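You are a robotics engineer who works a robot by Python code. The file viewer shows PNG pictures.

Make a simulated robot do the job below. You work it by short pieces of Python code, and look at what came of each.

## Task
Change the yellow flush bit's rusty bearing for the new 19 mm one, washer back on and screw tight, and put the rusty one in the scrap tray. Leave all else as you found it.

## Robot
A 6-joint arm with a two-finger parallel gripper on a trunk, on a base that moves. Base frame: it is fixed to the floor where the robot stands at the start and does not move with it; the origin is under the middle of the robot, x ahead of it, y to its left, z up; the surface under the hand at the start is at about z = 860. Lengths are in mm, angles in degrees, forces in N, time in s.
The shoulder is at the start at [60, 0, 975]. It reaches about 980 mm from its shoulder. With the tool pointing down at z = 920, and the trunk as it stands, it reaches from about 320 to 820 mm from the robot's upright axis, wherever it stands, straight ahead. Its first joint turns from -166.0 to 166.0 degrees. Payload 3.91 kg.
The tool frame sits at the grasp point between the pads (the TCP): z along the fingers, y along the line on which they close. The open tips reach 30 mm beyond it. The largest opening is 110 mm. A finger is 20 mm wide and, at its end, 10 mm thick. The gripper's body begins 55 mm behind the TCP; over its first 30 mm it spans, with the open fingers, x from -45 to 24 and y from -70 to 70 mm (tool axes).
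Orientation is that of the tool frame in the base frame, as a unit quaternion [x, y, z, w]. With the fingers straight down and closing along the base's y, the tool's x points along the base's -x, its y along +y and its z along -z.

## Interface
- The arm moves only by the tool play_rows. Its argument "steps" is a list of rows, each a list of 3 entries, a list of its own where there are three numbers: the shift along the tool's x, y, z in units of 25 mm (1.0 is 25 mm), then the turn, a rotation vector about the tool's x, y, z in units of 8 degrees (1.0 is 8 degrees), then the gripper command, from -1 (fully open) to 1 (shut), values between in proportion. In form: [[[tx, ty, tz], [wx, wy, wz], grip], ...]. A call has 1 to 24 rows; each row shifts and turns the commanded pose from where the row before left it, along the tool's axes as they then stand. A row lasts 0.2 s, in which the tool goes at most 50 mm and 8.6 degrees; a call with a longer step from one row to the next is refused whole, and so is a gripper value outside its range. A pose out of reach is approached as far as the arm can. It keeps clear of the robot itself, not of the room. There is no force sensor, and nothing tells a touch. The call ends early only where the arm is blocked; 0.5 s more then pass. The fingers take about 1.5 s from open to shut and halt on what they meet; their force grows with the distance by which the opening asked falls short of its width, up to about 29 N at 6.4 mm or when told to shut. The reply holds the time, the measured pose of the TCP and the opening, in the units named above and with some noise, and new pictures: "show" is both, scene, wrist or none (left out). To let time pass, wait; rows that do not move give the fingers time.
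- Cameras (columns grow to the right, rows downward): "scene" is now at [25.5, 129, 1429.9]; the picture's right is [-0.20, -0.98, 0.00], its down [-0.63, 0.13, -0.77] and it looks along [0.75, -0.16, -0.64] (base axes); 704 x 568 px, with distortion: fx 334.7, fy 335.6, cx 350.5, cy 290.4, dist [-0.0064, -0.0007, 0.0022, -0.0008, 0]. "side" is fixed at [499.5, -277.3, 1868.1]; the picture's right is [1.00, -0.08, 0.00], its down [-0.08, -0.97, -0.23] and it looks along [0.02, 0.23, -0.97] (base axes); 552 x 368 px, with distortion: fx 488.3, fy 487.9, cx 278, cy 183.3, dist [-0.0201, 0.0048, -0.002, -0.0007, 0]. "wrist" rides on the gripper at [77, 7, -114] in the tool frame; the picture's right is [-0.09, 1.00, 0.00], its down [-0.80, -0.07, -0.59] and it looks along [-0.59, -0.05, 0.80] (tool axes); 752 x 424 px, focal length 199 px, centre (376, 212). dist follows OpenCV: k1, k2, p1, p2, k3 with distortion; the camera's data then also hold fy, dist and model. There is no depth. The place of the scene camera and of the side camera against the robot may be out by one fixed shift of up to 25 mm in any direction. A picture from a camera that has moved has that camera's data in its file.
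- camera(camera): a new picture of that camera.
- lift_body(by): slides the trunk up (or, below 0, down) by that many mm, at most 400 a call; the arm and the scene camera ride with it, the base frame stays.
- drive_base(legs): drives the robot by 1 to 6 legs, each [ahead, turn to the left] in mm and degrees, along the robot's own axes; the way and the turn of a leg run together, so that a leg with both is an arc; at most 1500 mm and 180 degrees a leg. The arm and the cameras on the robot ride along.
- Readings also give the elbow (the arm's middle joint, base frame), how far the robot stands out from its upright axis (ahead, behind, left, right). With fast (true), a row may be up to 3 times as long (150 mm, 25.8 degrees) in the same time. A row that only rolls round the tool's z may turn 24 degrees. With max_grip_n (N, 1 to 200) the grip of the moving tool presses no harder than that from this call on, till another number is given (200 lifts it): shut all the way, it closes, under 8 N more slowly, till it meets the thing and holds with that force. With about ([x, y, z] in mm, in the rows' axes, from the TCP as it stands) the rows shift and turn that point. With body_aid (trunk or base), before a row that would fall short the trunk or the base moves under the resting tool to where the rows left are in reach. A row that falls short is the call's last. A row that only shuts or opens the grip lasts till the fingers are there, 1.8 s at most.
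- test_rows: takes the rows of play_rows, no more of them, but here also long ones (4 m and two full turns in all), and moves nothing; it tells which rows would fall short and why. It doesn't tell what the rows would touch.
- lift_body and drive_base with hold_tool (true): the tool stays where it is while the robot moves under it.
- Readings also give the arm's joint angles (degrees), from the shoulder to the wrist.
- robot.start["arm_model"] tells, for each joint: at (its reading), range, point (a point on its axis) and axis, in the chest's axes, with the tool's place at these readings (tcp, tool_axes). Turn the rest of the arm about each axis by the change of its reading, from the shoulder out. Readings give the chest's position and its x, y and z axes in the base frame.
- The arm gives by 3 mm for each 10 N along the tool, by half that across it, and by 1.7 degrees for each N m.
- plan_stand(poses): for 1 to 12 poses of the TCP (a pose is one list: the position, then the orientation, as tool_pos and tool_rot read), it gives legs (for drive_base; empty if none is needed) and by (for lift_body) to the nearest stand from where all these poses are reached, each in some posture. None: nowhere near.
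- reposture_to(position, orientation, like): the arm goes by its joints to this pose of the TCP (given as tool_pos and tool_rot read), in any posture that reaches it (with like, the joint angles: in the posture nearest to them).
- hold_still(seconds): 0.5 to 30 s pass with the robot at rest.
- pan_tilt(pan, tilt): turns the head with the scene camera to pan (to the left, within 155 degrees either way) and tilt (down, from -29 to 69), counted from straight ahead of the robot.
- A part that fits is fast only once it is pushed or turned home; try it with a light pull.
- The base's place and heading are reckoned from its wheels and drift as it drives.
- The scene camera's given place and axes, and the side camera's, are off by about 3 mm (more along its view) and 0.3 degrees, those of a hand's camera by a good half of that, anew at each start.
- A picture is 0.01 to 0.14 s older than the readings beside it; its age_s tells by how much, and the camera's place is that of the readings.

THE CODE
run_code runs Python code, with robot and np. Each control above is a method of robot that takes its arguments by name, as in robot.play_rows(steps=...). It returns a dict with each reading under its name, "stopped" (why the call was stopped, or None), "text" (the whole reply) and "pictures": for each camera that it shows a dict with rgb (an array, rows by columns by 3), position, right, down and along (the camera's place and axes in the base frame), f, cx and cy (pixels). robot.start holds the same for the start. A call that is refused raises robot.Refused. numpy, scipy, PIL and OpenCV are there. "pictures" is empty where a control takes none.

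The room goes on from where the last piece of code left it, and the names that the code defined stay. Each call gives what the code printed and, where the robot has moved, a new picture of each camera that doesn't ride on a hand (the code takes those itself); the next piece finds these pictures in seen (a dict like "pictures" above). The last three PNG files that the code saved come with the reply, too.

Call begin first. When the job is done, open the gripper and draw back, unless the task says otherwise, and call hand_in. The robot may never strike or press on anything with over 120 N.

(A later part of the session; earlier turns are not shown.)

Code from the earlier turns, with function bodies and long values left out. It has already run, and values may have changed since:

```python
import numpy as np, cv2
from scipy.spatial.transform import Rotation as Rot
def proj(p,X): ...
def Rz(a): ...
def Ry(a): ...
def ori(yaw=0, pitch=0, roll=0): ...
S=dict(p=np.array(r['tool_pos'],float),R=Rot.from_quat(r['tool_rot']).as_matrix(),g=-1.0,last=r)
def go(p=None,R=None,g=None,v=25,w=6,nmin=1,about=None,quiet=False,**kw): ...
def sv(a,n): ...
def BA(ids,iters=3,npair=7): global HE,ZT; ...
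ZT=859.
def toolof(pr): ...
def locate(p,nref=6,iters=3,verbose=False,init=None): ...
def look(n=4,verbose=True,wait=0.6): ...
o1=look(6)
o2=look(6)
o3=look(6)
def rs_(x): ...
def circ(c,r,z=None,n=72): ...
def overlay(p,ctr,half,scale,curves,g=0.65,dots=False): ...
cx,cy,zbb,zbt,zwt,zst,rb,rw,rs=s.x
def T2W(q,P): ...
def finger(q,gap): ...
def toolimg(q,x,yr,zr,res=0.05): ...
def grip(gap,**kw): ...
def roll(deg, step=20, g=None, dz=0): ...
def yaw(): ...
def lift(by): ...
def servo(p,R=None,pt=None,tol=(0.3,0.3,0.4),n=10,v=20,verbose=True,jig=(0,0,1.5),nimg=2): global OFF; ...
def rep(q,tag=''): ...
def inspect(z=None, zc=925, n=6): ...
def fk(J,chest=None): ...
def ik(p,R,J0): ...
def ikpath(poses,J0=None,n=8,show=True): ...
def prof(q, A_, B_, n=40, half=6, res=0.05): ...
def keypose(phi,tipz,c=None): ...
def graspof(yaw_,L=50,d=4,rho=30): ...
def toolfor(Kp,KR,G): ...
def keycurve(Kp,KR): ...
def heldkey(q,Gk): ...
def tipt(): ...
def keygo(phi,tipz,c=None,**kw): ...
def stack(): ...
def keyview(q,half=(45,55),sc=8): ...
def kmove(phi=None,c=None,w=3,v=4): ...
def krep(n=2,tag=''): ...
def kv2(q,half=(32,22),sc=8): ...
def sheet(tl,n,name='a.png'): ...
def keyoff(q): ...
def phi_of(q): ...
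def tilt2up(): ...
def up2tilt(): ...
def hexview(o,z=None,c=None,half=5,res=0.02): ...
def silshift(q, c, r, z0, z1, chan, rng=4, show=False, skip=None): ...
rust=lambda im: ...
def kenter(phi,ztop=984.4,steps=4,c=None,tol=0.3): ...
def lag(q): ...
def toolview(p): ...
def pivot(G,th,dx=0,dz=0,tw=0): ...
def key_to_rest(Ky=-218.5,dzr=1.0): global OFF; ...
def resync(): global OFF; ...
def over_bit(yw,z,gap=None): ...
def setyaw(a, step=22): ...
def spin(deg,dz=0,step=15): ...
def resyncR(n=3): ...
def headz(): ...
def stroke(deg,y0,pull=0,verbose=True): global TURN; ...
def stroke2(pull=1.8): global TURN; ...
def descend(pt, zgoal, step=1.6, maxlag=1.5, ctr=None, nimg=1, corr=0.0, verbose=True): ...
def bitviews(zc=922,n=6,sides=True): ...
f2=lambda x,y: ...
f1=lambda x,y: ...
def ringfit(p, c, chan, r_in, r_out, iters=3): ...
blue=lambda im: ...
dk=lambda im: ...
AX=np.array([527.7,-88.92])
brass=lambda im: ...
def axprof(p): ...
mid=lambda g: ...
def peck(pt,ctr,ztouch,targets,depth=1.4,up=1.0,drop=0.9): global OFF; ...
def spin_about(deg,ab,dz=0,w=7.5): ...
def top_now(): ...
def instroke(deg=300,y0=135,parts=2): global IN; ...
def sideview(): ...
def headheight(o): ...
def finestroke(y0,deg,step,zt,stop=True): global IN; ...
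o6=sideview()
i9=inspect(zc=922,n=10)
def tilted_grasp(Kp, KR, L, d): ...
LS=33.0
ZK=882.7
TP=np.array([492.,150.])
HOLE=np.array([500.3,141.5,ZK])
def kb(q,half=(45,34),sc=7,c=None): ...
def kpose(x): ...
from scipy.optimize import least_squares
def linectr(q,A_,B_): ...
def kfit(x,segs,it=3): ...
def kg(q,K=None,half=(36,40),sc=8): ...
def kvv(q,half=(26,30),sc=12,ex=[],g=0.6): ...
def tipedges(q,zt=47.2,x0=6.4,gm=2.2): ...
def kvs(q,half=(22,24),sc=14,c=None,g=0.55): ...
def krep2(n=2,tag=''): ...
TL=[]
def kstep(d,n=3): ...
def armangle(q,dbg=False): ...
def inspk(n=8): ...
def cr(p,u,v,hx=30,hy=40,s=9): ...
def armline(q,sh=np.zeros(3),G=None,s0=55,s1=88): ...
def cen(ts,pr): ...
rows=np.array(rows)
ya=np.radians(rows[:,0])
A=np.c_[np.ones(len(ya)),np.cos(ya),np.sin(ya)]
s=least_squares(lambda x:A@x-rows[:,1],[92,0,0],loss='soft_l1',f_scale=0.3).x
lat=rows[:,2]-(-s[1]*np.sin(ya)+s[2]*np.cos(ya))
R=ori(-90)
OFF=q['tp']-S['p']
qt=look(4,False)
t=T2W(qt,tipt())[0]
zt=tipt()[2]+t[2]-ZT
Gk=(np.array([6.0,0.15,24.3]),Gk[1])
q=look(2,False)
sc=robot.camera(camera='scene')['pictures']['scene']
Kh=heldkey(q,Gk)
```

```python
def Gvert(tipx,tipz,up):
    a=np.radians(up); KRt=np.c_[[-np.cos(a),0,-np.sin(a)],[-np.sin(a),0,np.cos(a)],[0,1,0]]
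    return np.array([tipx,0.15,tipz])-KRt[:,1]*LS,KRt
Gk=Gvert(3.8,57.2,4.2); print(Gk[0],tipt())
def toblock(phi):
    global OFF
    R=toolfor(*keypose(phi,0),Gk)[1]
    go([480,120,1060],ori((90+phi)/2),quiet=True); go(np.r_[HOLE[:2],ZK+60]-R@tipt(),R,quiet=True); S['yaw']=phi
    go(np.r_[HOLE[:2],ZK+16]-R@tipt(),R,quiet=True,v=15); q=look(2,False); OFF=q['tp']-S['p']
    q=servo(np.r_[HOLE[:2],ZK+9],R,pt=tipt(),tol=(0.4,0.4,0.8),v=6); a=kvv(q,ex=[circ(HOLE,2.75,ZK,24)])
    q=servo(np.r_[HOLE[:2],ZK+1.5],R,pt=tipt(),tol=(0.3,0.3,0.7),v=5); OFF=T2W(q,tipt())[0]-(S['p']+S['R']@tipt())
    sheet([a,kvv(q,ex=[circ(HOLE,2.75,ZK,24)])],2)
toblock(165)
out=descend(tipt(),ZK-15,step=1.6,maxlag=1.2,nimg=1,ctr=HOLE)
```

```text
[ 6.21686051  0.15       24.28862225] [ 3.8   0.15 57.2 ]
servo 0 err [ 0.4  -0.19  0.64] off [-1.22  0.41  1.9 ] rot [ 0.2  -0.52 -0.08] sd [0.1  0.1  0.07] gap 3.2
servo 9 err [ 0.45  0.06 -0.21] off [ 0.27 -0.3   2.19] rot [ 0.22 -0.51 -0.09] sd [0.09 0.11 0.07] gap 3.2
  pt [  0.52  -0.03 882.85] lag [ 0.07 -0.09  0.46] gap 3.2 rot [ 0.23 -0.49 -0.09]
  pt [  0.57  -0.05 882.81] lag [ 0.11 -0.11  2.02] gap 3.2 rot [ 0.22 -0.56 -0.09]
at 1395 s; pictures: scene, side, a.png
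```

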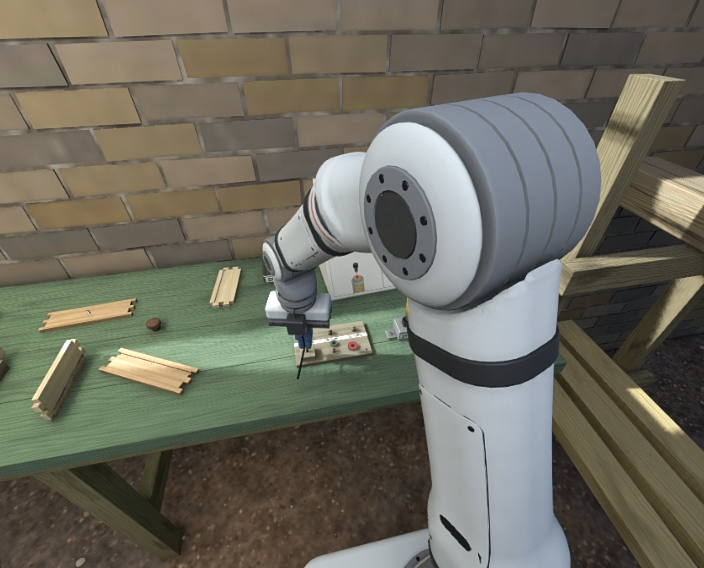

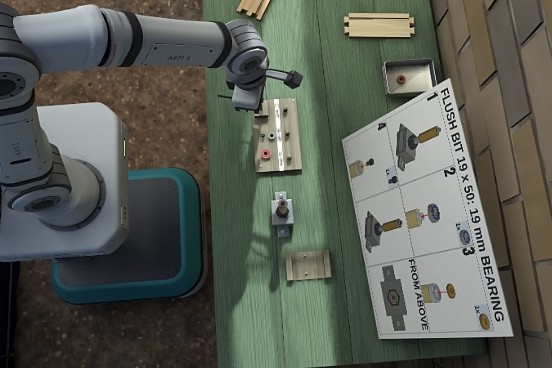

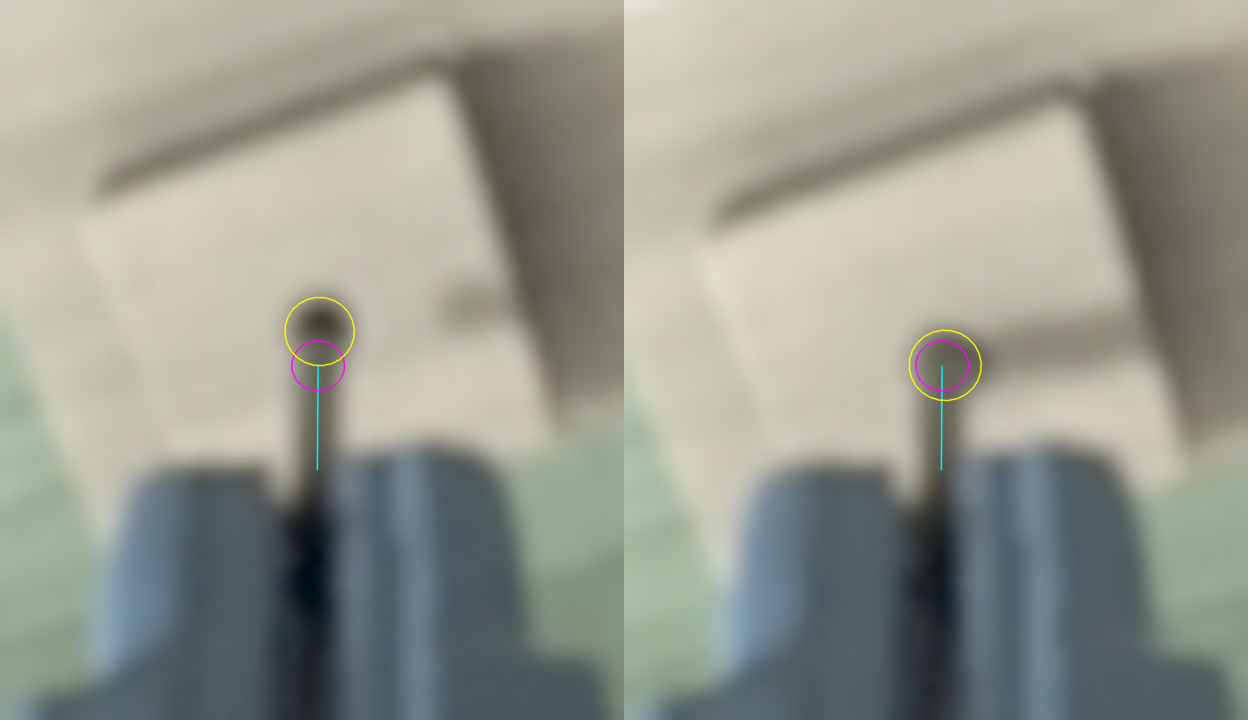

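```python
ok,q=peck(tipt(),HOLE,882.85,[(0,0.3),(0,0),(-0.5,0.3),(0.4,0.6),(0,0.8),(-0.5,-0.3),(1,0.3)],depth=1.6)
print(ok)
if ok:
    OFF=T2W(q,tipt())[0]-(S['p']+S['R']@tipt()); out=descend(tipt(),ZK-15,step=1.6,maxlag=1.2,nimg=1,ctr=HOLE)
```

```text
(0, 0.3) -> [0.07 0.43] z 881.61 gap 3.2
True
  pt [  0.1   -0.43 879.74] lag [ 0.14  0.01 -0.28] gap 3.2 rot [ 0.2  -0.51 -0.08]
  pt [ -0.23  -0.2  878.2 ] lag [-0.18  0.23 -0.21] gap 3.2 rot [ 0.22 -0.46 -0.09]
  pt [ -0.17  -0.2  876.91] lag [-0.13  0.23  0.09] gap 3.2 rot [ 0.23 -0.5  -0.09]
  pt [ -0.04  -0.26 875.7 ] lag [0.   0.17 0.48] gap 3.2 rot [ 0.21 -0.5  -0.08]
  pt [ -0.31  -0.08 873.48] lag [-0.26  0.35 -0.13] gap 3.2 rot [ 0.21 -0.48 -0.08]
  pt [ -0.19  -0.08 872.26] lag [-0.15  0.36  0.25] gap 3.2 rot [ 0.2  -0.45 -0.07]
  pt [ -0.12  -0.05 870.01] lag [-0.07  0.38 -0.4 ] gap 3.2 rot [ 0.19 -0.53 -0.07]
  pt [ -0.43   0.12 869.87] lag [-0.39  0.55  1.06] gap 3.2 rot [ 0.16 -0.69 -0.06]
  pt [ -0.43   0.11 869.89] lag [-0.39  0.54  2.28] gap 3.2 rot [ 0.18 -0.64 -0.06]
at 1412 s; pictures: scene, side
```

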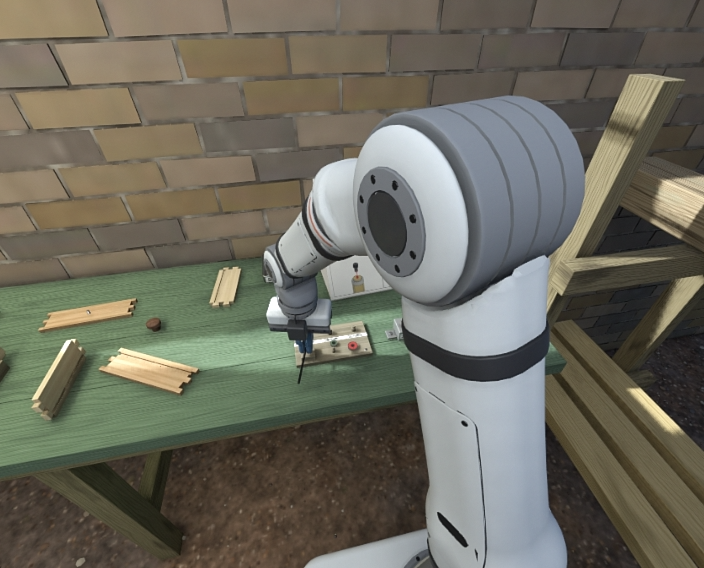

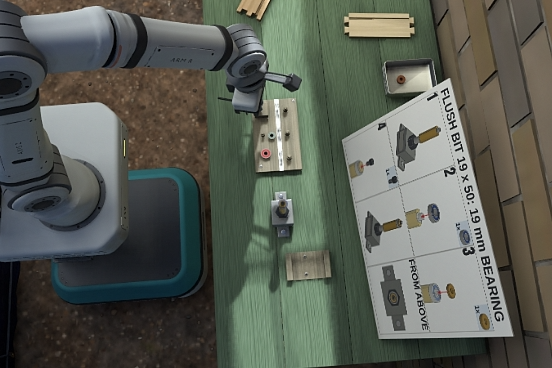

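```python
go(S['p']+[0,0,2.0],quiet=True,v=3); q=look(1,False); OFF=T2W(q,tipt())[0]-(S['p']+S['R']@tipt())
print(grip(6.0))
phi=165; KR=Rz(phi-180)@Ry(-6.2)@keypose(180,0)[1]; Kp=np.r_[HOLE[:2]+[-0.1,-0.2],869.9+6.5]-KR[:,1]*(LS-6.5)
Gk=Gvert(6.3,46.6,0); pg,Rg=toolfor(Kp,KR,Gk); print(Kp,pg)
go(pg+[0,0,6]-OFF,Rg,about=np.array([0,0,20.]),quiet=True,v=4,w=3)
q=servo(pg,Rg,tol=(0.35,0.35,0.4),v=4,n=6); a=kg(q)
print(grip(0)); q=look(3,False); rep(q); sheet([a,kg(q)],2)
go(S['p']-S['R'][:,2]*5,quiet=True,v=3); q=look(2,False); rep(q)
go(S['p']-S['R'][:,2]*17,quiet=True,v=5); q=look(2,False); rep(q)
go(np.r_[TP,ZK+10]-ori(170)@tipt()-OFF,ori(170),about=tipt(),quiet=True,v=8,w=3); S['yaw']=170
qv2=look(5,False); OFF=qv2['tp']-S['p']
go(S['p']+[0,0,ZK+3.5-T2W(qv2,tipt())[0][2]],quiet=True,v=4); q=look(2,False); OFF=q['tp']-S['p']
out=descend(tipt(),ZK-3.5,step=1.3,maxlag=1.0,nimg=2); t=T2W(out[-1],tipt())[0]
go(S['p']+[0,0,8],quiet=True,v=5)
zt=tipt()[2]+t[2]-ZK; print('tip z',zt,tipedges(qv2,zt=zt),tipedges(qv2,zt=zt,gm=1))
```

```text
6.5
[497.43553678 142.04073569 902.74500055] [490.00587687 144.18679849 915.58505771]
servo 4 err [-0.04  0.15  0.1 ] off [ 0.54 -0.11  1.82] rot [ 0.1   0.06 -0.14] sd [0.09 0.1  0.07] gap 6.5
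3.6
 tool [490.05 144.4  915.44] -cmd [0.58 0.05 1.72] rot-cmd [ 0.09  0.02 -0.14] gap 3.6 t 1422.2
 tool [489.42 143.79 920.64] -cmd [ 0.47 -0.7   1.95] rot-cmd [ 0.09 -0.13 -0.12] gap 3.6 t 1423.5
 tool [487.35 144.96 937.44] -cmd [ 0.17 -0.01  1.85] rot-cmd [ 0.08  0.02 -0.13] gap 3.6 t 1425.3
  pt [491.39 149.84 884.48] lag [0.26 0.01 0.08] gap 3.6 rot [-0.05 -0.13  0.08]
  pt [491.43 149.97 883.06] lag [ 0.3   0.13 -0.03] gap 3.6 rot [-0.   -0.13  0.05]
  pt [491.57 149.96 882.48] lag [0.44 0.13 0.69] gap 3.6 rot [ 0.01 -0.18  0.05]
  pt [491.59 149.94 882.42] lag [0.45 0.1  1.92] gap 3.6 rot [ 0.01 -0.23  0.05]
tip z 46.316936675603756 (np.float64(-2.0), np.float64(2.05), np.float64(0.02), np.float64(4.05), np.float64(8.4)) (np.float64(-1.6), np.float64(1.8), np.float64(0.1), np.float64(3.4), np.float64(7.7))
at 1433 s; pictures: scene, side, a.png
```

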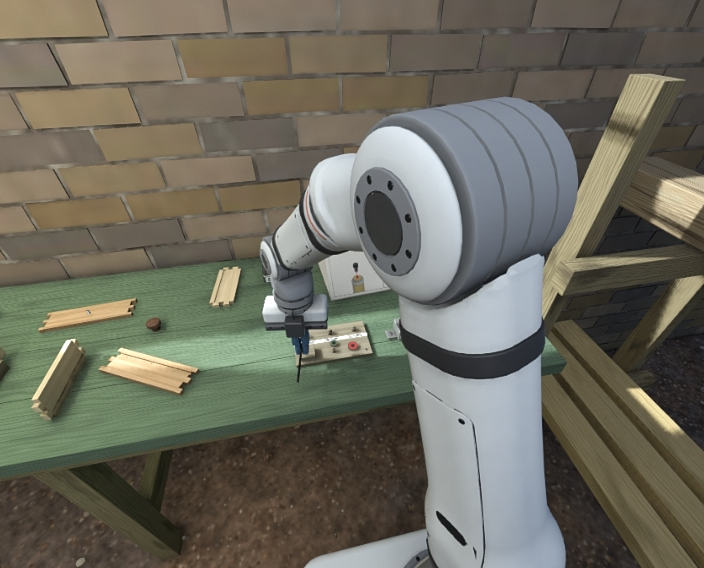

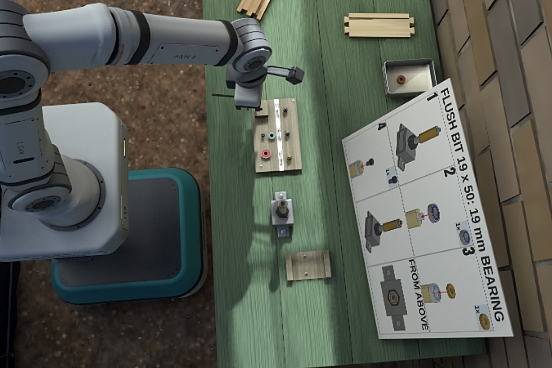

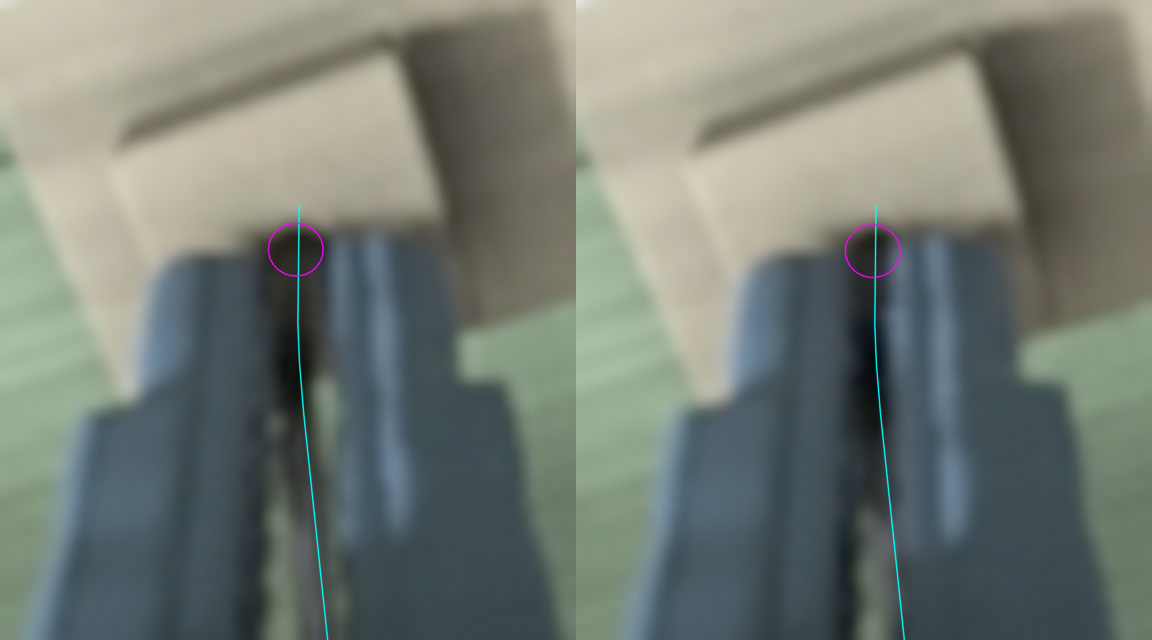

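```python
Gk=Gvert(6.1,46.35,0)
go(S['p']+[0,0,60],quiet=True,v=20); go([470,120,1070],ori(135),quiet=True); go([470,100,1100],ori(90),quiet=True); S['yaw']=90
q=look(2,False); sc=robot.camera(camera='scene')['pictures']['scene']
Kh=heldkey(q,Gk); sv(overlay(sc,Kh[0]+Kh[1][:,0]*30,(55,35),10,[keycurve(*Kh)[0]],g=0.7),'a.png')
go([490,0,1100],ori(70),quiet=True); R=ori(54); S['yaw']=54
go(np.r_[AX,zst+45]-R@tipt(),R,quiet=True); q=look(2,False); OFF=q['tp']-S['p']
AXk=np.array(AX)+[0.3,-0.3]
q=servo(np.r_[AXk,zst+4],R,pt=tipt(),tol=(0.5,0.5,0.8),v=12)
TLa=list(TL); TL=[]
for i in range(17): kstep(-8,2)
TLb=list(TL)
```

```text
servo 0 err [-0.13  0.26  0.1 ] off [-0.07 -1.71  1.99] rot [ 0.04 -0.15  0.37] sd [0.13 0.13 0.08] gap 3.6
 yaw cmd 46.0 seen 46.27 J7 -56.4 tip [ -0.2    0.73 988.62] lag [-0.14  0.6   0.28] gap 3.6 rot [-0.02 -0.08  0.27]
 yaw cmd 38.0 seen 38.15 J7 -48.2 tip [  0.7    1.39 987.89] lag [ 0.77  1.26 -0.45] gap 3.6 rot [-0.08 -0.05  0.15]
 yaw cmd 30.0 seen 29.89 J7 -40.0 tip [  0.68   1.47 988.51] lag [0.75 1.34 0.17] gap 3.6 rot [-0.13  0.01 -0.11]
 yaw cmd 22.0 seen 22.05 J7 -32.1 tip [  0.63   2.16 988.45] lag [0.7  2.03 0.11] gap 3.6 rot [-0.09 -0.01  0.05]
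 yaw cmd 14.0 seen 14.38 J7 -24.6 tip [  0.37   1.07 988.49] lag [0.43 0.94 0.15] gap 3.6 rot [-0.11  0.04  0.38]
 yaw cmd 6.0 seen 6.14 J7 -16.4 tip [  0.13   1.09 988.06] lag [ 0.2   0.97 -0.28] gap 3.6 rot [-0.26 -0.23  0.14]
 yaw cmd -2.0 seen -1.91 J7 -8.4 tip [  0.38   1.16 987.99] lag [ 0.45  1.04 -0.35] gap 3.6 rot [-0.3  -0.15  0.09]
 yaw cmd -10.0 seen -9.66 J7 -1.0 tip [  0.8    2.09 988.31] lag [ 0.87  1.96 -0.03] gap 3.6 rot [ 0.06 -0.14  0.34]
 yaw cmd -18.0 seen -17.87 J7 7.2 tip [  1.27   2.36 988.24] lag [ 1.33  2.23 -0.1 ] gap 3.6 rot [ 0.04 -0.08  0.13]
 yaw cmd -26.0 seen -25.85 J7 15.1 tip [  0.86   2.19 988.24] lag [ 0.93  2.06 -0.1 ] gap 3.6 rot [ 0.03 -0.03  0.15]
 yaw cmd -34.0 seen -33.56 J7 22.7 tip [  1.35   1.89 989.18] lag [1.42 1.76 0.84] gap 3.6 rot [ 0.02 -0.03  0.44]
 yaw cmd -42.0 seen -41.67 J7 30.8 tip [  1.37   2.1  988.91] lag [1.43 1.97 0.57] gap 3.6 rot [0.03 0.02 0.33]
 yaw cmd -50.0 seen -49.78 J7 38.8 tip [  1.08   1.94 988.7 ] lag [1.15 1.81 0.36] gap 3.6 rot [0.02 0.1  0.22]
 yaw cmd -58.0 seen -57.81 J7 46.8 tip [  0.97   2.41 988.47] lag [1.04 2.28 0.13] gap 3.6 rot [-0.03 -0.03  0.19]
 yaw cmd -66.0 seen -65.77 J7 54.7 tip [  1.15   1.94 988.59] lag [1.22 1.81 0.25] gap 3.6 rot [ 0.01 -0.01  0.23]
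 yaw cmd -74.0 seen -73.80 J7 62.7 tip [  1.24   2.57 988.02] lag [ 1.31  2.45 -0.32] gap 3.6 rot [-0.02  0.13  0.2 ]
 yaw cmd -82.0 seen -81.88 J7 70.6 tip [  0.98   1.98 987.71] lag [ 1.05  1.85 -0.63] gap 3.6 rot [0.07 0.04 0.12]
at 1471 s; pictures: scene, side, a.png
```

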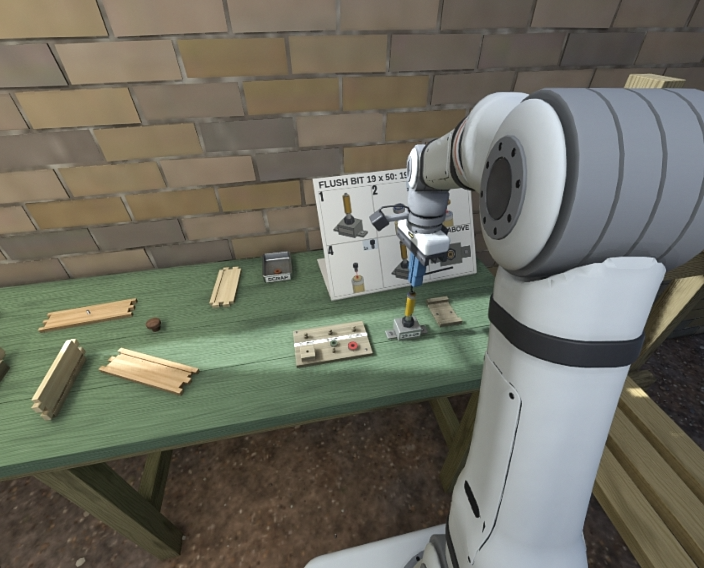

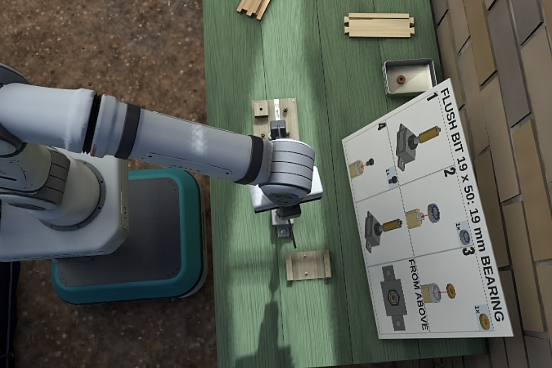

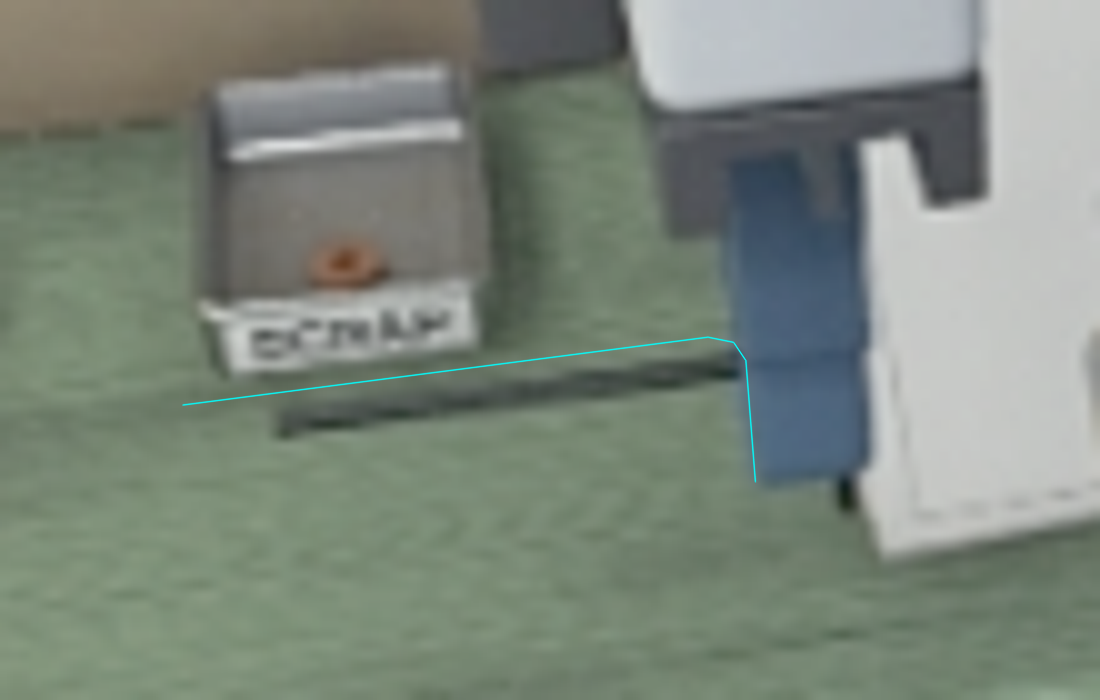

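```python
SH=np.array([-7.34,-13.27,0])
def twist(q,G=None):
    ss,ts,im=armline(q,SH,G); return np.degrees(cen(ts,im[(ss>76)&(ss<88)].mean(0))/82)
def lagz(q): return np.degrees(Rot.from_matrix(q['tR']@q['cR'].T).as_rotvec())[2]
G1=Gvert(6.2,47.2,0)
A_=np.array([(q['yaw'],twist(q,G1),lagz(q)) for q in TLa]); B_=np.array([(q['yaw'],twist(q),lagz(q)) for q in TLb])
print(B_.round(2))
cb=np.polyfit(B_[:,0],B_[:,1],2)
for r_ in A_: print(r_.round(2),'excess twist',round(r_[1]-np.polyval(cb,r_[0]),2))
print('mean lag free',B_[:,2].mean(),'loaded',A_[1:8,2].mean(),A_[8:16,2].mean(),A_[16:,2].mean())
```

```text
[[ 46.27   0.61   0.27]
 [ 38.15  -0.41   0.15]
 [ 29.89  -0.6   -0.11]
 [ 22.05  -0.63   0.05]
 [ 14.38  -0.6    0.38]
 [  6.14  -0.79   0.14]
 [ -1.91  -0.93   0.09]
 [ -9.66  -0.78   0.34]
 [-17.87  -0.95   0.13]
 [-25.85  -0.63   0.15]
 [-33.56  -0.15   0.44]
 [-41.67  -0.09   0.33]
 [-49.78   0.     0.22]
 [-57.81   0.06   0.19]
 [-65.77   0.37   0.23]
 [-73.8    0.24   0.2 ]
 [-81.88   0.51   0.12]]
[22.09 -0.53  0.09] excess twist -0.03
[18.36 -0.51  0.36] excess twist 0.05
[14.3  -0.59  0.3 ] excess twist 0.02
[10.44 -0.22  0.44] excess twist 0.42
[ 6.47 -0.3   0.47] excess twist 0.38
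[ 2.24 -0.34  0.24] excess twist 0.36
[-1.54 -0.1   0.46] excess twist 0.61
[-5.54 -0.32  0.45] excess twist 0.4
[-9.63 -0.23  0.37] excess twist 0.49
[-13.45   0.     0.55] excess twist 0.71
[-17.64  -0.06   0.36] excess twist 0.63
[-21.42   0.     0.58] excess twist 0.66
[-25.61   0.3    0.39] excess twist 0.93
[-29.83   0.5    0.17] excess twist 1.08
[-33.57   0.76   0.42] excess twist 1.29
[-38.73   0.87   0.27] excess twist 1.31
[-43.42   0.9    0.58] excess twist 1.26
[-48.46   0.95   0.54] excess twist 1.21
[-53.45   1.06   0.55] excess twist 1.2
[-58.41   1.38   0.59] excess twist 1.39
[-63.44   1.5    0.56] excess twist 1.36
[-68.32   1.44   0.68] excess twist 1.16
[-73.53   1.37   0.47] excess twist 0.9
[-78.67   1.56   0.33] excess twist 0.91
[-83.59   1.66   0.41] excess twist 0.81
mean lag free 0.19556231284566652 loaded 0.38941986682286645 0.3896538525634359 0.5220324216149301
at 1471 s; pictures: none, as the robot has not moved
```

```python
go(S['p']+[0,0,25],quiet=True,v=15); go([560,-135,1058],ori(-30),quiet=True); go([592,-135,1058],ori(0),quiet=True); S['yaw']=0
go([592,-135,960],quiet=True,v=20); q=look(1,False); OFF=q['tp']-S['p']; go(o3['tp']-OFF,quiet=True,v=10); o7=look(8,False); rep(o7)
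for n in ('o3','o4','o5','o6','o7'): print(n,globals()[n]['tp'].round(1),headheight(globals()[n]))
go([597,-92,924],quiet=True,v=15); j2=look(8,False); go([597,-92,1058],quiet=True)
sheet([overlay(o,np.r_[AX,978],(42,42),6,[circ(AX,3.5,zst,36)],g=0.6) for o in (o3,o6,o7)]+[cv2.resize(hexview(o),(504,504)) for o in (o2,i9,j2)],3)
```

```text
tool [ 592.52 -136.14  924.09] -cmd [0.7  0.   2.12] rot-cmd [-0.07 -0.25 -0.08] gap 3.6 t 1479.2
o3 [ 593.2 -135.7  924.3] (np.float64(0.0), np.float64(1.0))
o4 [ 592.7 -134.6  924.6] (np.float64(0.8), np.float64(0.997))
o5 [ 592.8 -134.3  925.2] (np.float64(1.2), np.float64(0.993))
o6 [ 591.2 -134.6  926.9] (np.float64(-0.25), np.float64(0.966))
o7 [ 592.5 -136.1  924.1] (np.float64(-0.2), np.float64(0.977))
at 1482 s; pictures: scene, side, a.png
```

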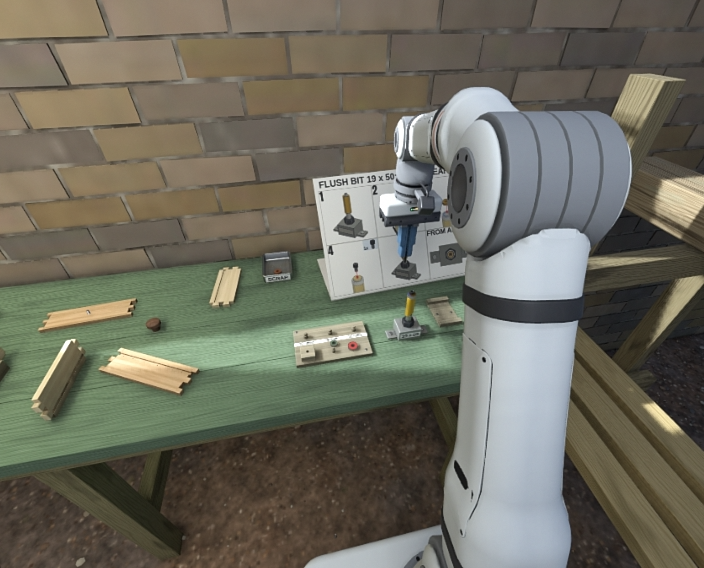

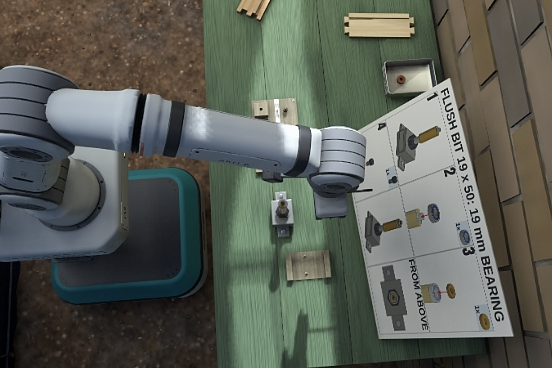

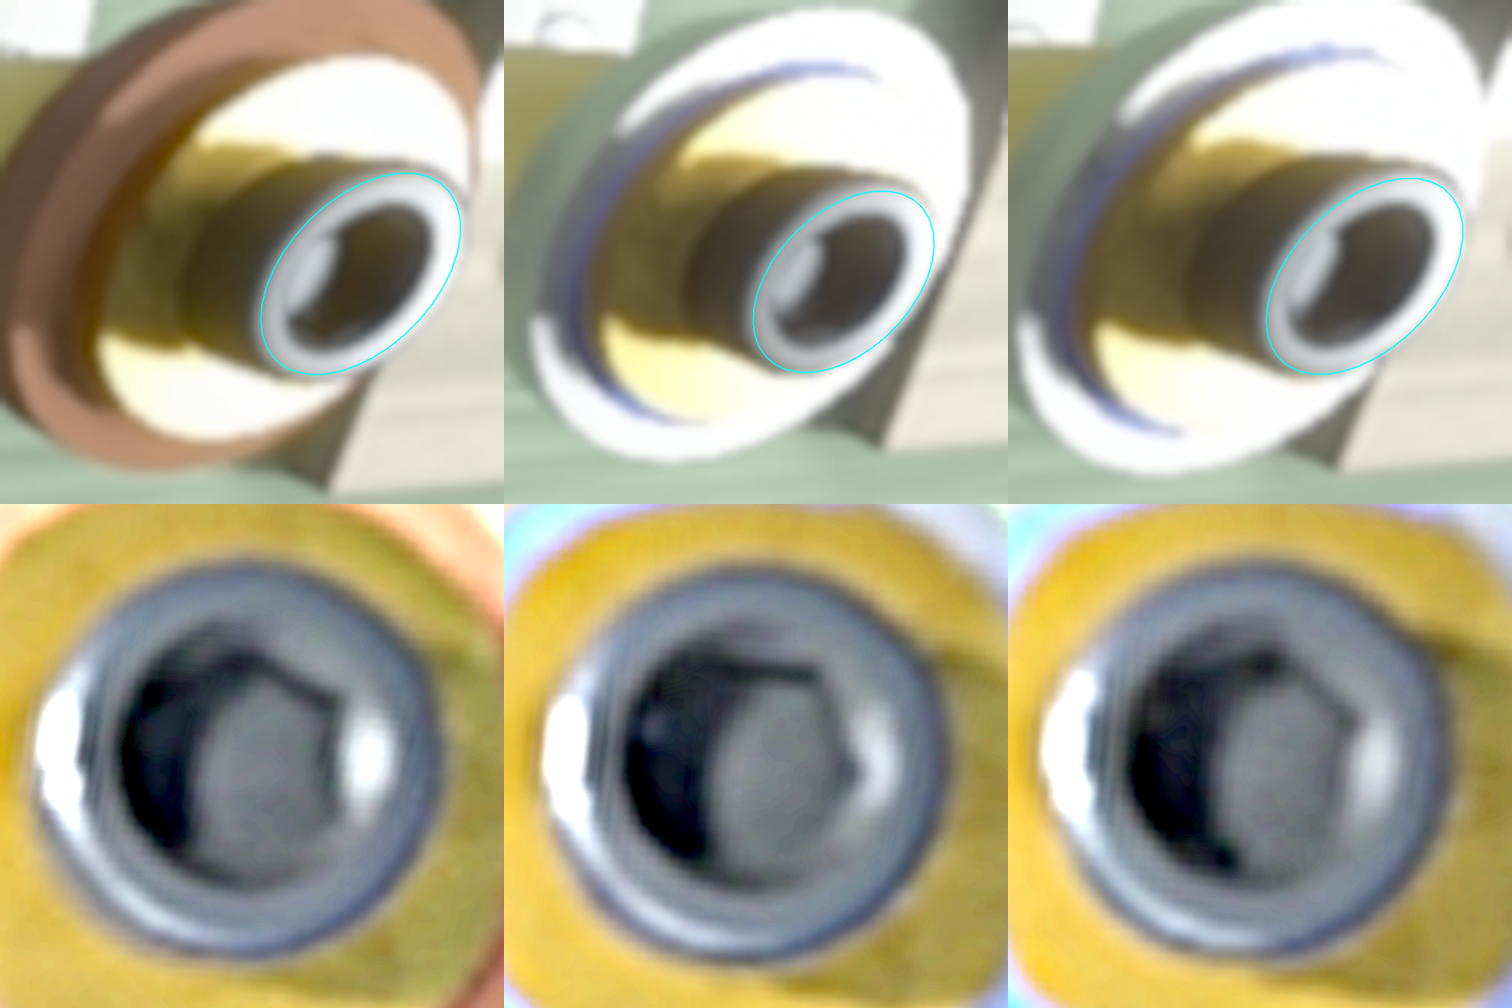

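```python
def kinsert(yaw,c=None):
    global OFF,AXk
    R=ori(yaw); AXk=np.array(AX)+[0.25,-0.25] if c is None else np.array(c)
    go(np.r_[AXk,zst+28]-R@tipt(),R,quiet=True); S['yaw']=yaw; q=look(2,False); OFF=q['tp']-S['p']
    q=servo(np.r_[AXk,zst+1.3],R,pt=tipt(),tol=(0.25,0.25,0.6),v=8,jig=(0,0,1.4)); OFF=T2W(q,tipt())[0]-(S['p']+S['R']@tipt())
    for i in range(5):
        go(S['p']+[0,0,-1.4],quiet=True,v=2); q=krep2()
        if q['tip'][2]-(S['p']+S['R']@tipt()+OFF)[2]>0.8: break
    return q
def kstep(d,n=2):
    spin_about(d,tipt(),w=2); q=krep2(n); q['side']=robot.camera(camera='side')['pictures']['side']; TL.append(q)
    print('      excess twist',round(twist(q)-np.polyval(cb,q['yaw']),2),'lag',round(lagz(q)-0.2,2)); return q
q=kinsert(-10); sv(kvs(q),'a.png')
```

```text
servo 7 err [-0.14 -0.1  -0.23] off [ 1.2  -0.05  1.75] rot [0.   0.02 0.33] sd [0.12 0.12 0.08] gap 3.6
 yaw cmd -10.0 seen -9.67 J7 -1.2 tip [ -0.12  -0.01 984.06] lag [0.02 0.09 0.1 ] gap 3.6 rot [-0.02 -0.03  0.33]
 yaw cmd -10.0 seen -9.66 J7 -1.2 tip [  0.13  -0.18 982.88] lag [ 0.27 -0.09  0.32] gap 3.6 rot [-0.01  0.05  0.34]
 yaw cmd -10.0 seen -9.67 J7 -1.2 tip [ -0.12  -0.05 981.78] lag [0.03 0.04 0.62] gap 3.6 rot [-0.05 -0.14  0.33]
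 yaw cmd -10.0 seen -9.67 J7 -1.1 tip [ -0.1   -0.04 981.42] lag [0.05 0.06 1.66] gap 3.6 rot [-0.06 -0.22  0.33]
at 1498 s; pictures: scene, side, a.png
```

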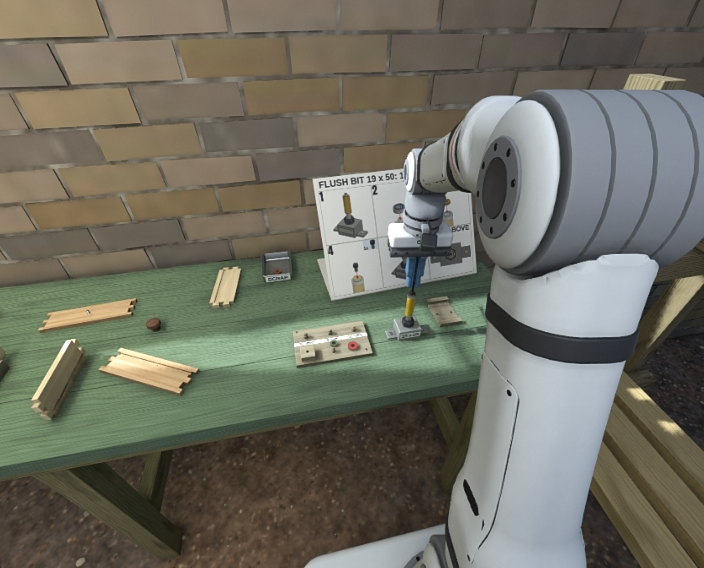

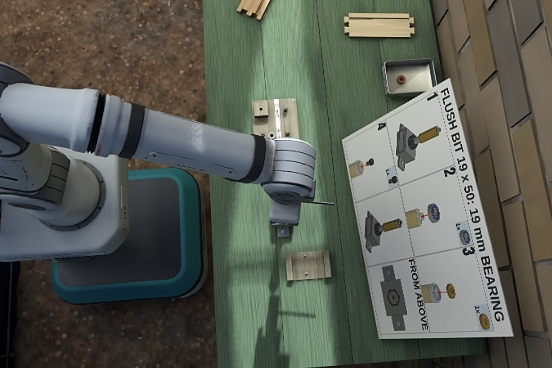

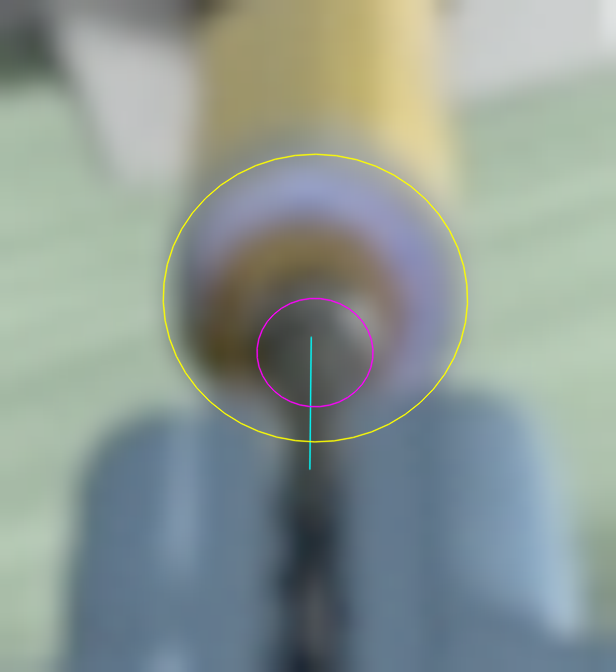

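```python
TL=[]; q=krep2(2); q['side']=robot.camera(camera='side')['pictures']['side']; print('twist0',twist(q)-np.polyval(cb,q['yaw']))
for i in range(11):
    q=kstep(-3)
    if lagz(q)>1.1 or q['gap']>4.2 or q['tip'][2]>982.0: break
```

```text
yaw cmd -10.0 seen -9.68 J7 -1.1 tip [ -0.1   -0.09 981.43] lag [0.04 0.   1.68] gap 3.6 rot [-0.07 -0.22  0.32]
twist0 -0.224986350160857
 yaw cmd -13.0 seen -12.87 J7 2.1 tip [ -0.19  -0.01 981.42] lag [-0.05  0.09  1.66] gap 3.6 rot [-0.14 -0.19  0.13]
      excess twist -0.01 lag -0.07
 yaw cmd -16.0 seen -15.85 J7 5.1 tip [ -0.18   0.04 981.37] lag [-0.04  0.14  1.61] gap 3.6 rot [-0.23 -0.24  0.15]
      excess twist -0.22 lag -0.05
 yaw cmd -19.0 seen -18.79 J7 8.1 tip [ -0.01  -0.09 981.44] lag [0.14 0.01 1.68] gap 3.6 rot [-0.26 -0.15  0.21]
      excess twist 0.06 lag 0.01
 yaw cmd -22.0 seen -21.62 J7 10.7 tip [  0.06  -0.26 981.49] lag [ 0.21 -0.16  1.73] gap 3.6 rot [-0.11  0.04  0.38]
      excess twist 0.21 lag 0.18
 yaw cmd -25.0 seen -24.64 J7 13.6 tip [  0.03  -0.55 981.42] lag [ 0.17 -0.45  1.66] gap 3.6 rot [-0.05 -0.25  0.36]
      excess twist 1.45 lag 0.16
 yaw cmd -28.0 seen -27.49 J7 16.4 tip [  0.    -0.31 981.42] lag [ 0.15 -0.22  1.66] gap 3.5 rot [-0.01  0.03  0.51]
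      excess twist 1.44 lag 0.31
 yaw cmd -31.0 seen -30.34 J7 19.2 tip [  0.21  -0.38 981.44] lag [ 0.36 -0.28  1.68] gap 3.5 rot [ 0.05 -0.01  0.66]
      excess twist 1.6 lag 0.46
 yaw cmd -34.0 seen -33.42 J7 22.2 tip [  0.06  -0.29 981.44] lag [ 0.21 -0.19  1.68] gap 3.5 rot [ 0.   -0.08  0.58]
      excess twist 1.61 lag 0.38
 yaw cmd -37.0 seen -36.31 J7 25.1 tip [  0.14  -0.25 981.4 ] lag [ 0.28 -0.16  1.64] gap 3.5 rot [ 0.05 -0.11  0.69]
      excess twist 1.61 lag 0.49
 yaw cmd -40.0 seen -39.60 J7 28.3 tip [ -0.02  -0.4  981.29] lag [ 0.13 -0.3   1.53] gap 3.5 rot [ 0.03 -0.44  0.4 ]
      excess twist 1.74 lag 0.2
 yaw cmd -43.0 seen -42.65 J7 31.3 tip [  0.03  -0.36 981.29] lag [ 0.18 -0.26  1.53] gap 3.5 rot [ 0.05 -0.26  0.35]
      excess twist 1.69 lag 0.15
at 1512 s; pictures: scene, side
```

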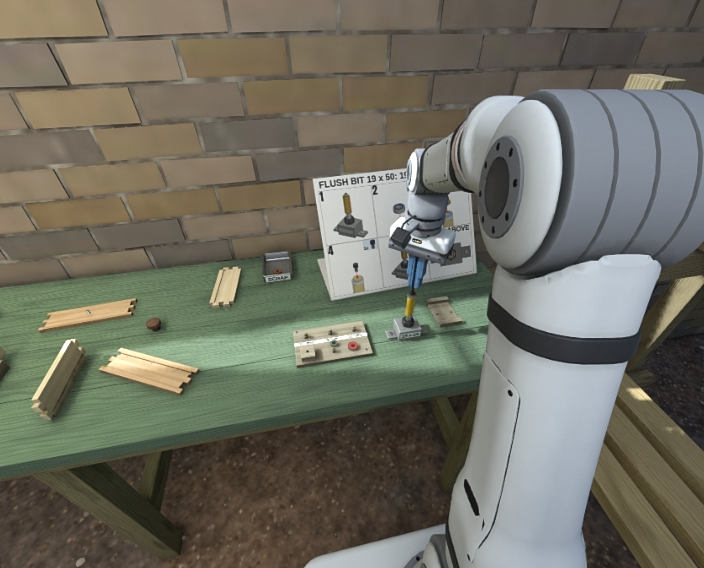

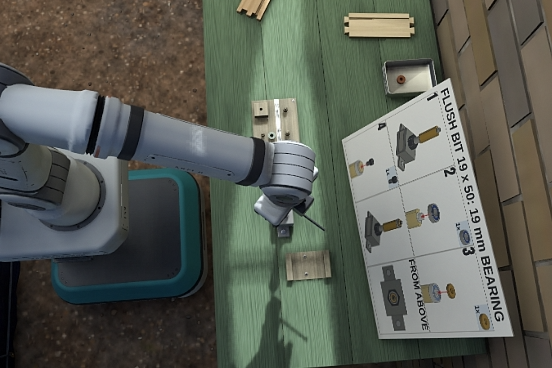

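```python
def kout():
    for d in (4,4,4): q=kstep(d)
    for i in range(5):
        go(S['p']+[0,0,1.6],quiet=True,v=2); q=krep2(1)
        if q['tip'][2]-(S['p']+S['R']@tipt()+OFF)[2]<-1.6: print('STUCK'); return False
    return True
def insp0(n=8):
    global OFF
    go(S['p']+[0,0,22],quiet=True,v=15); go([597,-92,1058],ori(0),quiet=True); S['yaw']=0; go([597,-92,924],quiet=True,v=20); o=look(n,False); go([597,-92,1058],quiet=True); return o
if kout():
    j3=insp0(); sheet([hexview(o) for o in (i9,j2,j3)],3); print(tipedges(j3,zt=46.35))
```

```text
yaw cmd -39.0 seen -38.95 J7 27.5 tip [  0.21  -0.44 981.34] lag [ 0.36 -0.34  1.58] gap 3.4 rot [ 0.23 -0.17  0.05]
      excess twist 0.63 lag -0.15
 yaw cmd -35.0 seen -34.83 J7 23.9 tip [  0.17  -0.5  981.32] lag [ 0.31 -0.4   1.56] gap 3.4 rot [-0.2  -0.15  0.17]
      excess twist 0.54 lag -0.03
 yaw cmd -31.0 seen -31.02 J7 20.0 tip [  0.    -0.45 981.28] lag [ 0.15 -0.35  1.52] gap 3.4 rot [-0.13 -0.26 -0.02]
      excess twist 0.54 lag -0.22
 yaw cmd -31.0 seen -30.98 J7 20.0 tip [  0.02  -0.45 981.28] lag [ 0.17 -0.36 -0.08] gap 3.4 rot [-0.16 -0.22  0.02]
 yaw cmd -31.0 seen -30.98 J7 20.0 tip [  0.07  -0.36 982.03] lag [ 0.22 -0.26 -0.93] gap 3.4 rot [-0.18 -0.27  0.02]
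 yaw cmd -31.0 seen -30.99 J7 19.8 tip [  0.02  -1.14 984.13] lag [ 0.16 -1.04 -0.43] gap 3.4 rot [-0.14 -0.27  0.01]
 yaw cmd -31.0 seen -30.97 J7 19.9 tip [  0.22  -1.2  985.94] lag [ 0.36 -1.11 -0.22] gap 3.4 rot [-0.15 -0.23  0.03]
 yaw cmd -31.0 seen -30.97 J7 19.9 tip [  0.4   -1.27 987.11] lag [ 0.55 -1.17 -0.65] gap 3.4 rot [-0.14 -0.22  0.03]
(np.float64(-2.0), np.float64(2.05), np.float64(0.02), np.float64(4.05), np.float64(8.35))
at 1527 s; pictures: scene, side, a.png
```

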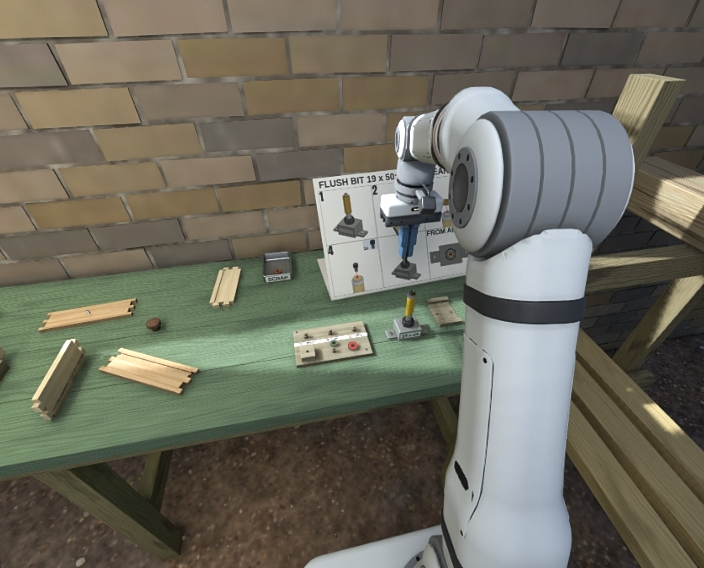

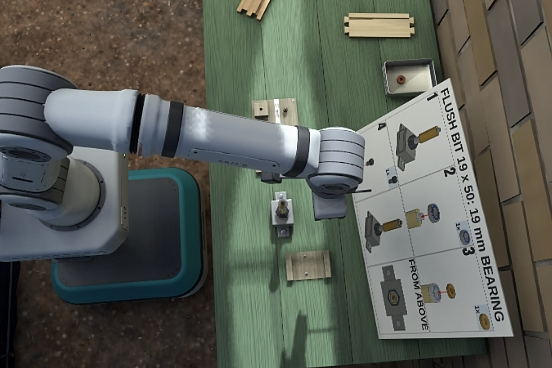

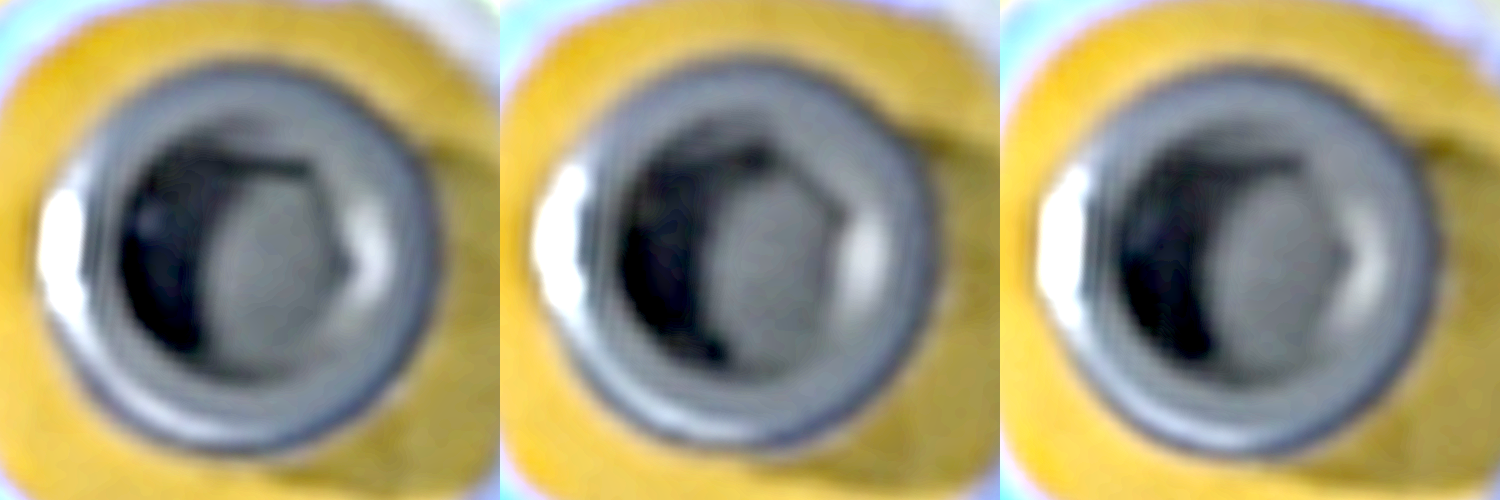

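```python
for n in ['o1','o2','o3','o4','o5','o6','i2','i3','i4','i5','i6','i7','i8','i9']: print(n,globals()[n]['tp'].round(1))
def viewat(p,n=8):
    global OFF
    go([p[0],p[1],1058],ori(0),quiet=True); S['yaw']=0; go([p[0],p[1],945],quiet=True,v=20); q=look(1,False); OFF=q['tp']-S['p']
    servo(p,tol=(0.3,0.3,0.3),n=5,v=8,verbose=False); o=look(n,False); go([p[0],p[1],1058],quiet=True); return o
o8=viewat(o3['tp']); o9=viewat(o1['tp']); print(o8['tp'].round(2),o9['tp'].round(2),headheight(o8))
sheet([overlay(o,np.r_[AX,976],(55,55),6,[],g=0.8) for o in (o3,o8,o1,o9)],2)
```

```text
o1 [591.7 -45.  925.9]
o2 [597.2 -88.1 920.4]
o3 [ 593.2 -135.7  924.3]
o4 [ 592.7 -134.6  924.6]
o5 [ 592.8 -134.3  925.2]
o6 [ 591.2 -134.6  926.9]
i2 [600.4 -89.8 946. ]
i3 [594.2 -91.9 934.5]
i4 [596.8 -91.8 921.5]
i5 [595.9 -90.4 922.2]
i6 [597.8 -91.4 922.6]
i7 [597.4 -91.1 922.2]
i8 [597.2 -91.3 924.6]
i9 [596.7 -91.5 922.1]
[ 593.24 -135.54  924.57] [591.77 -44.03 925.65] (np.float64(-0.1), np.float64(0.995))
at 1546 s; pictures: scene, side, a.png
```

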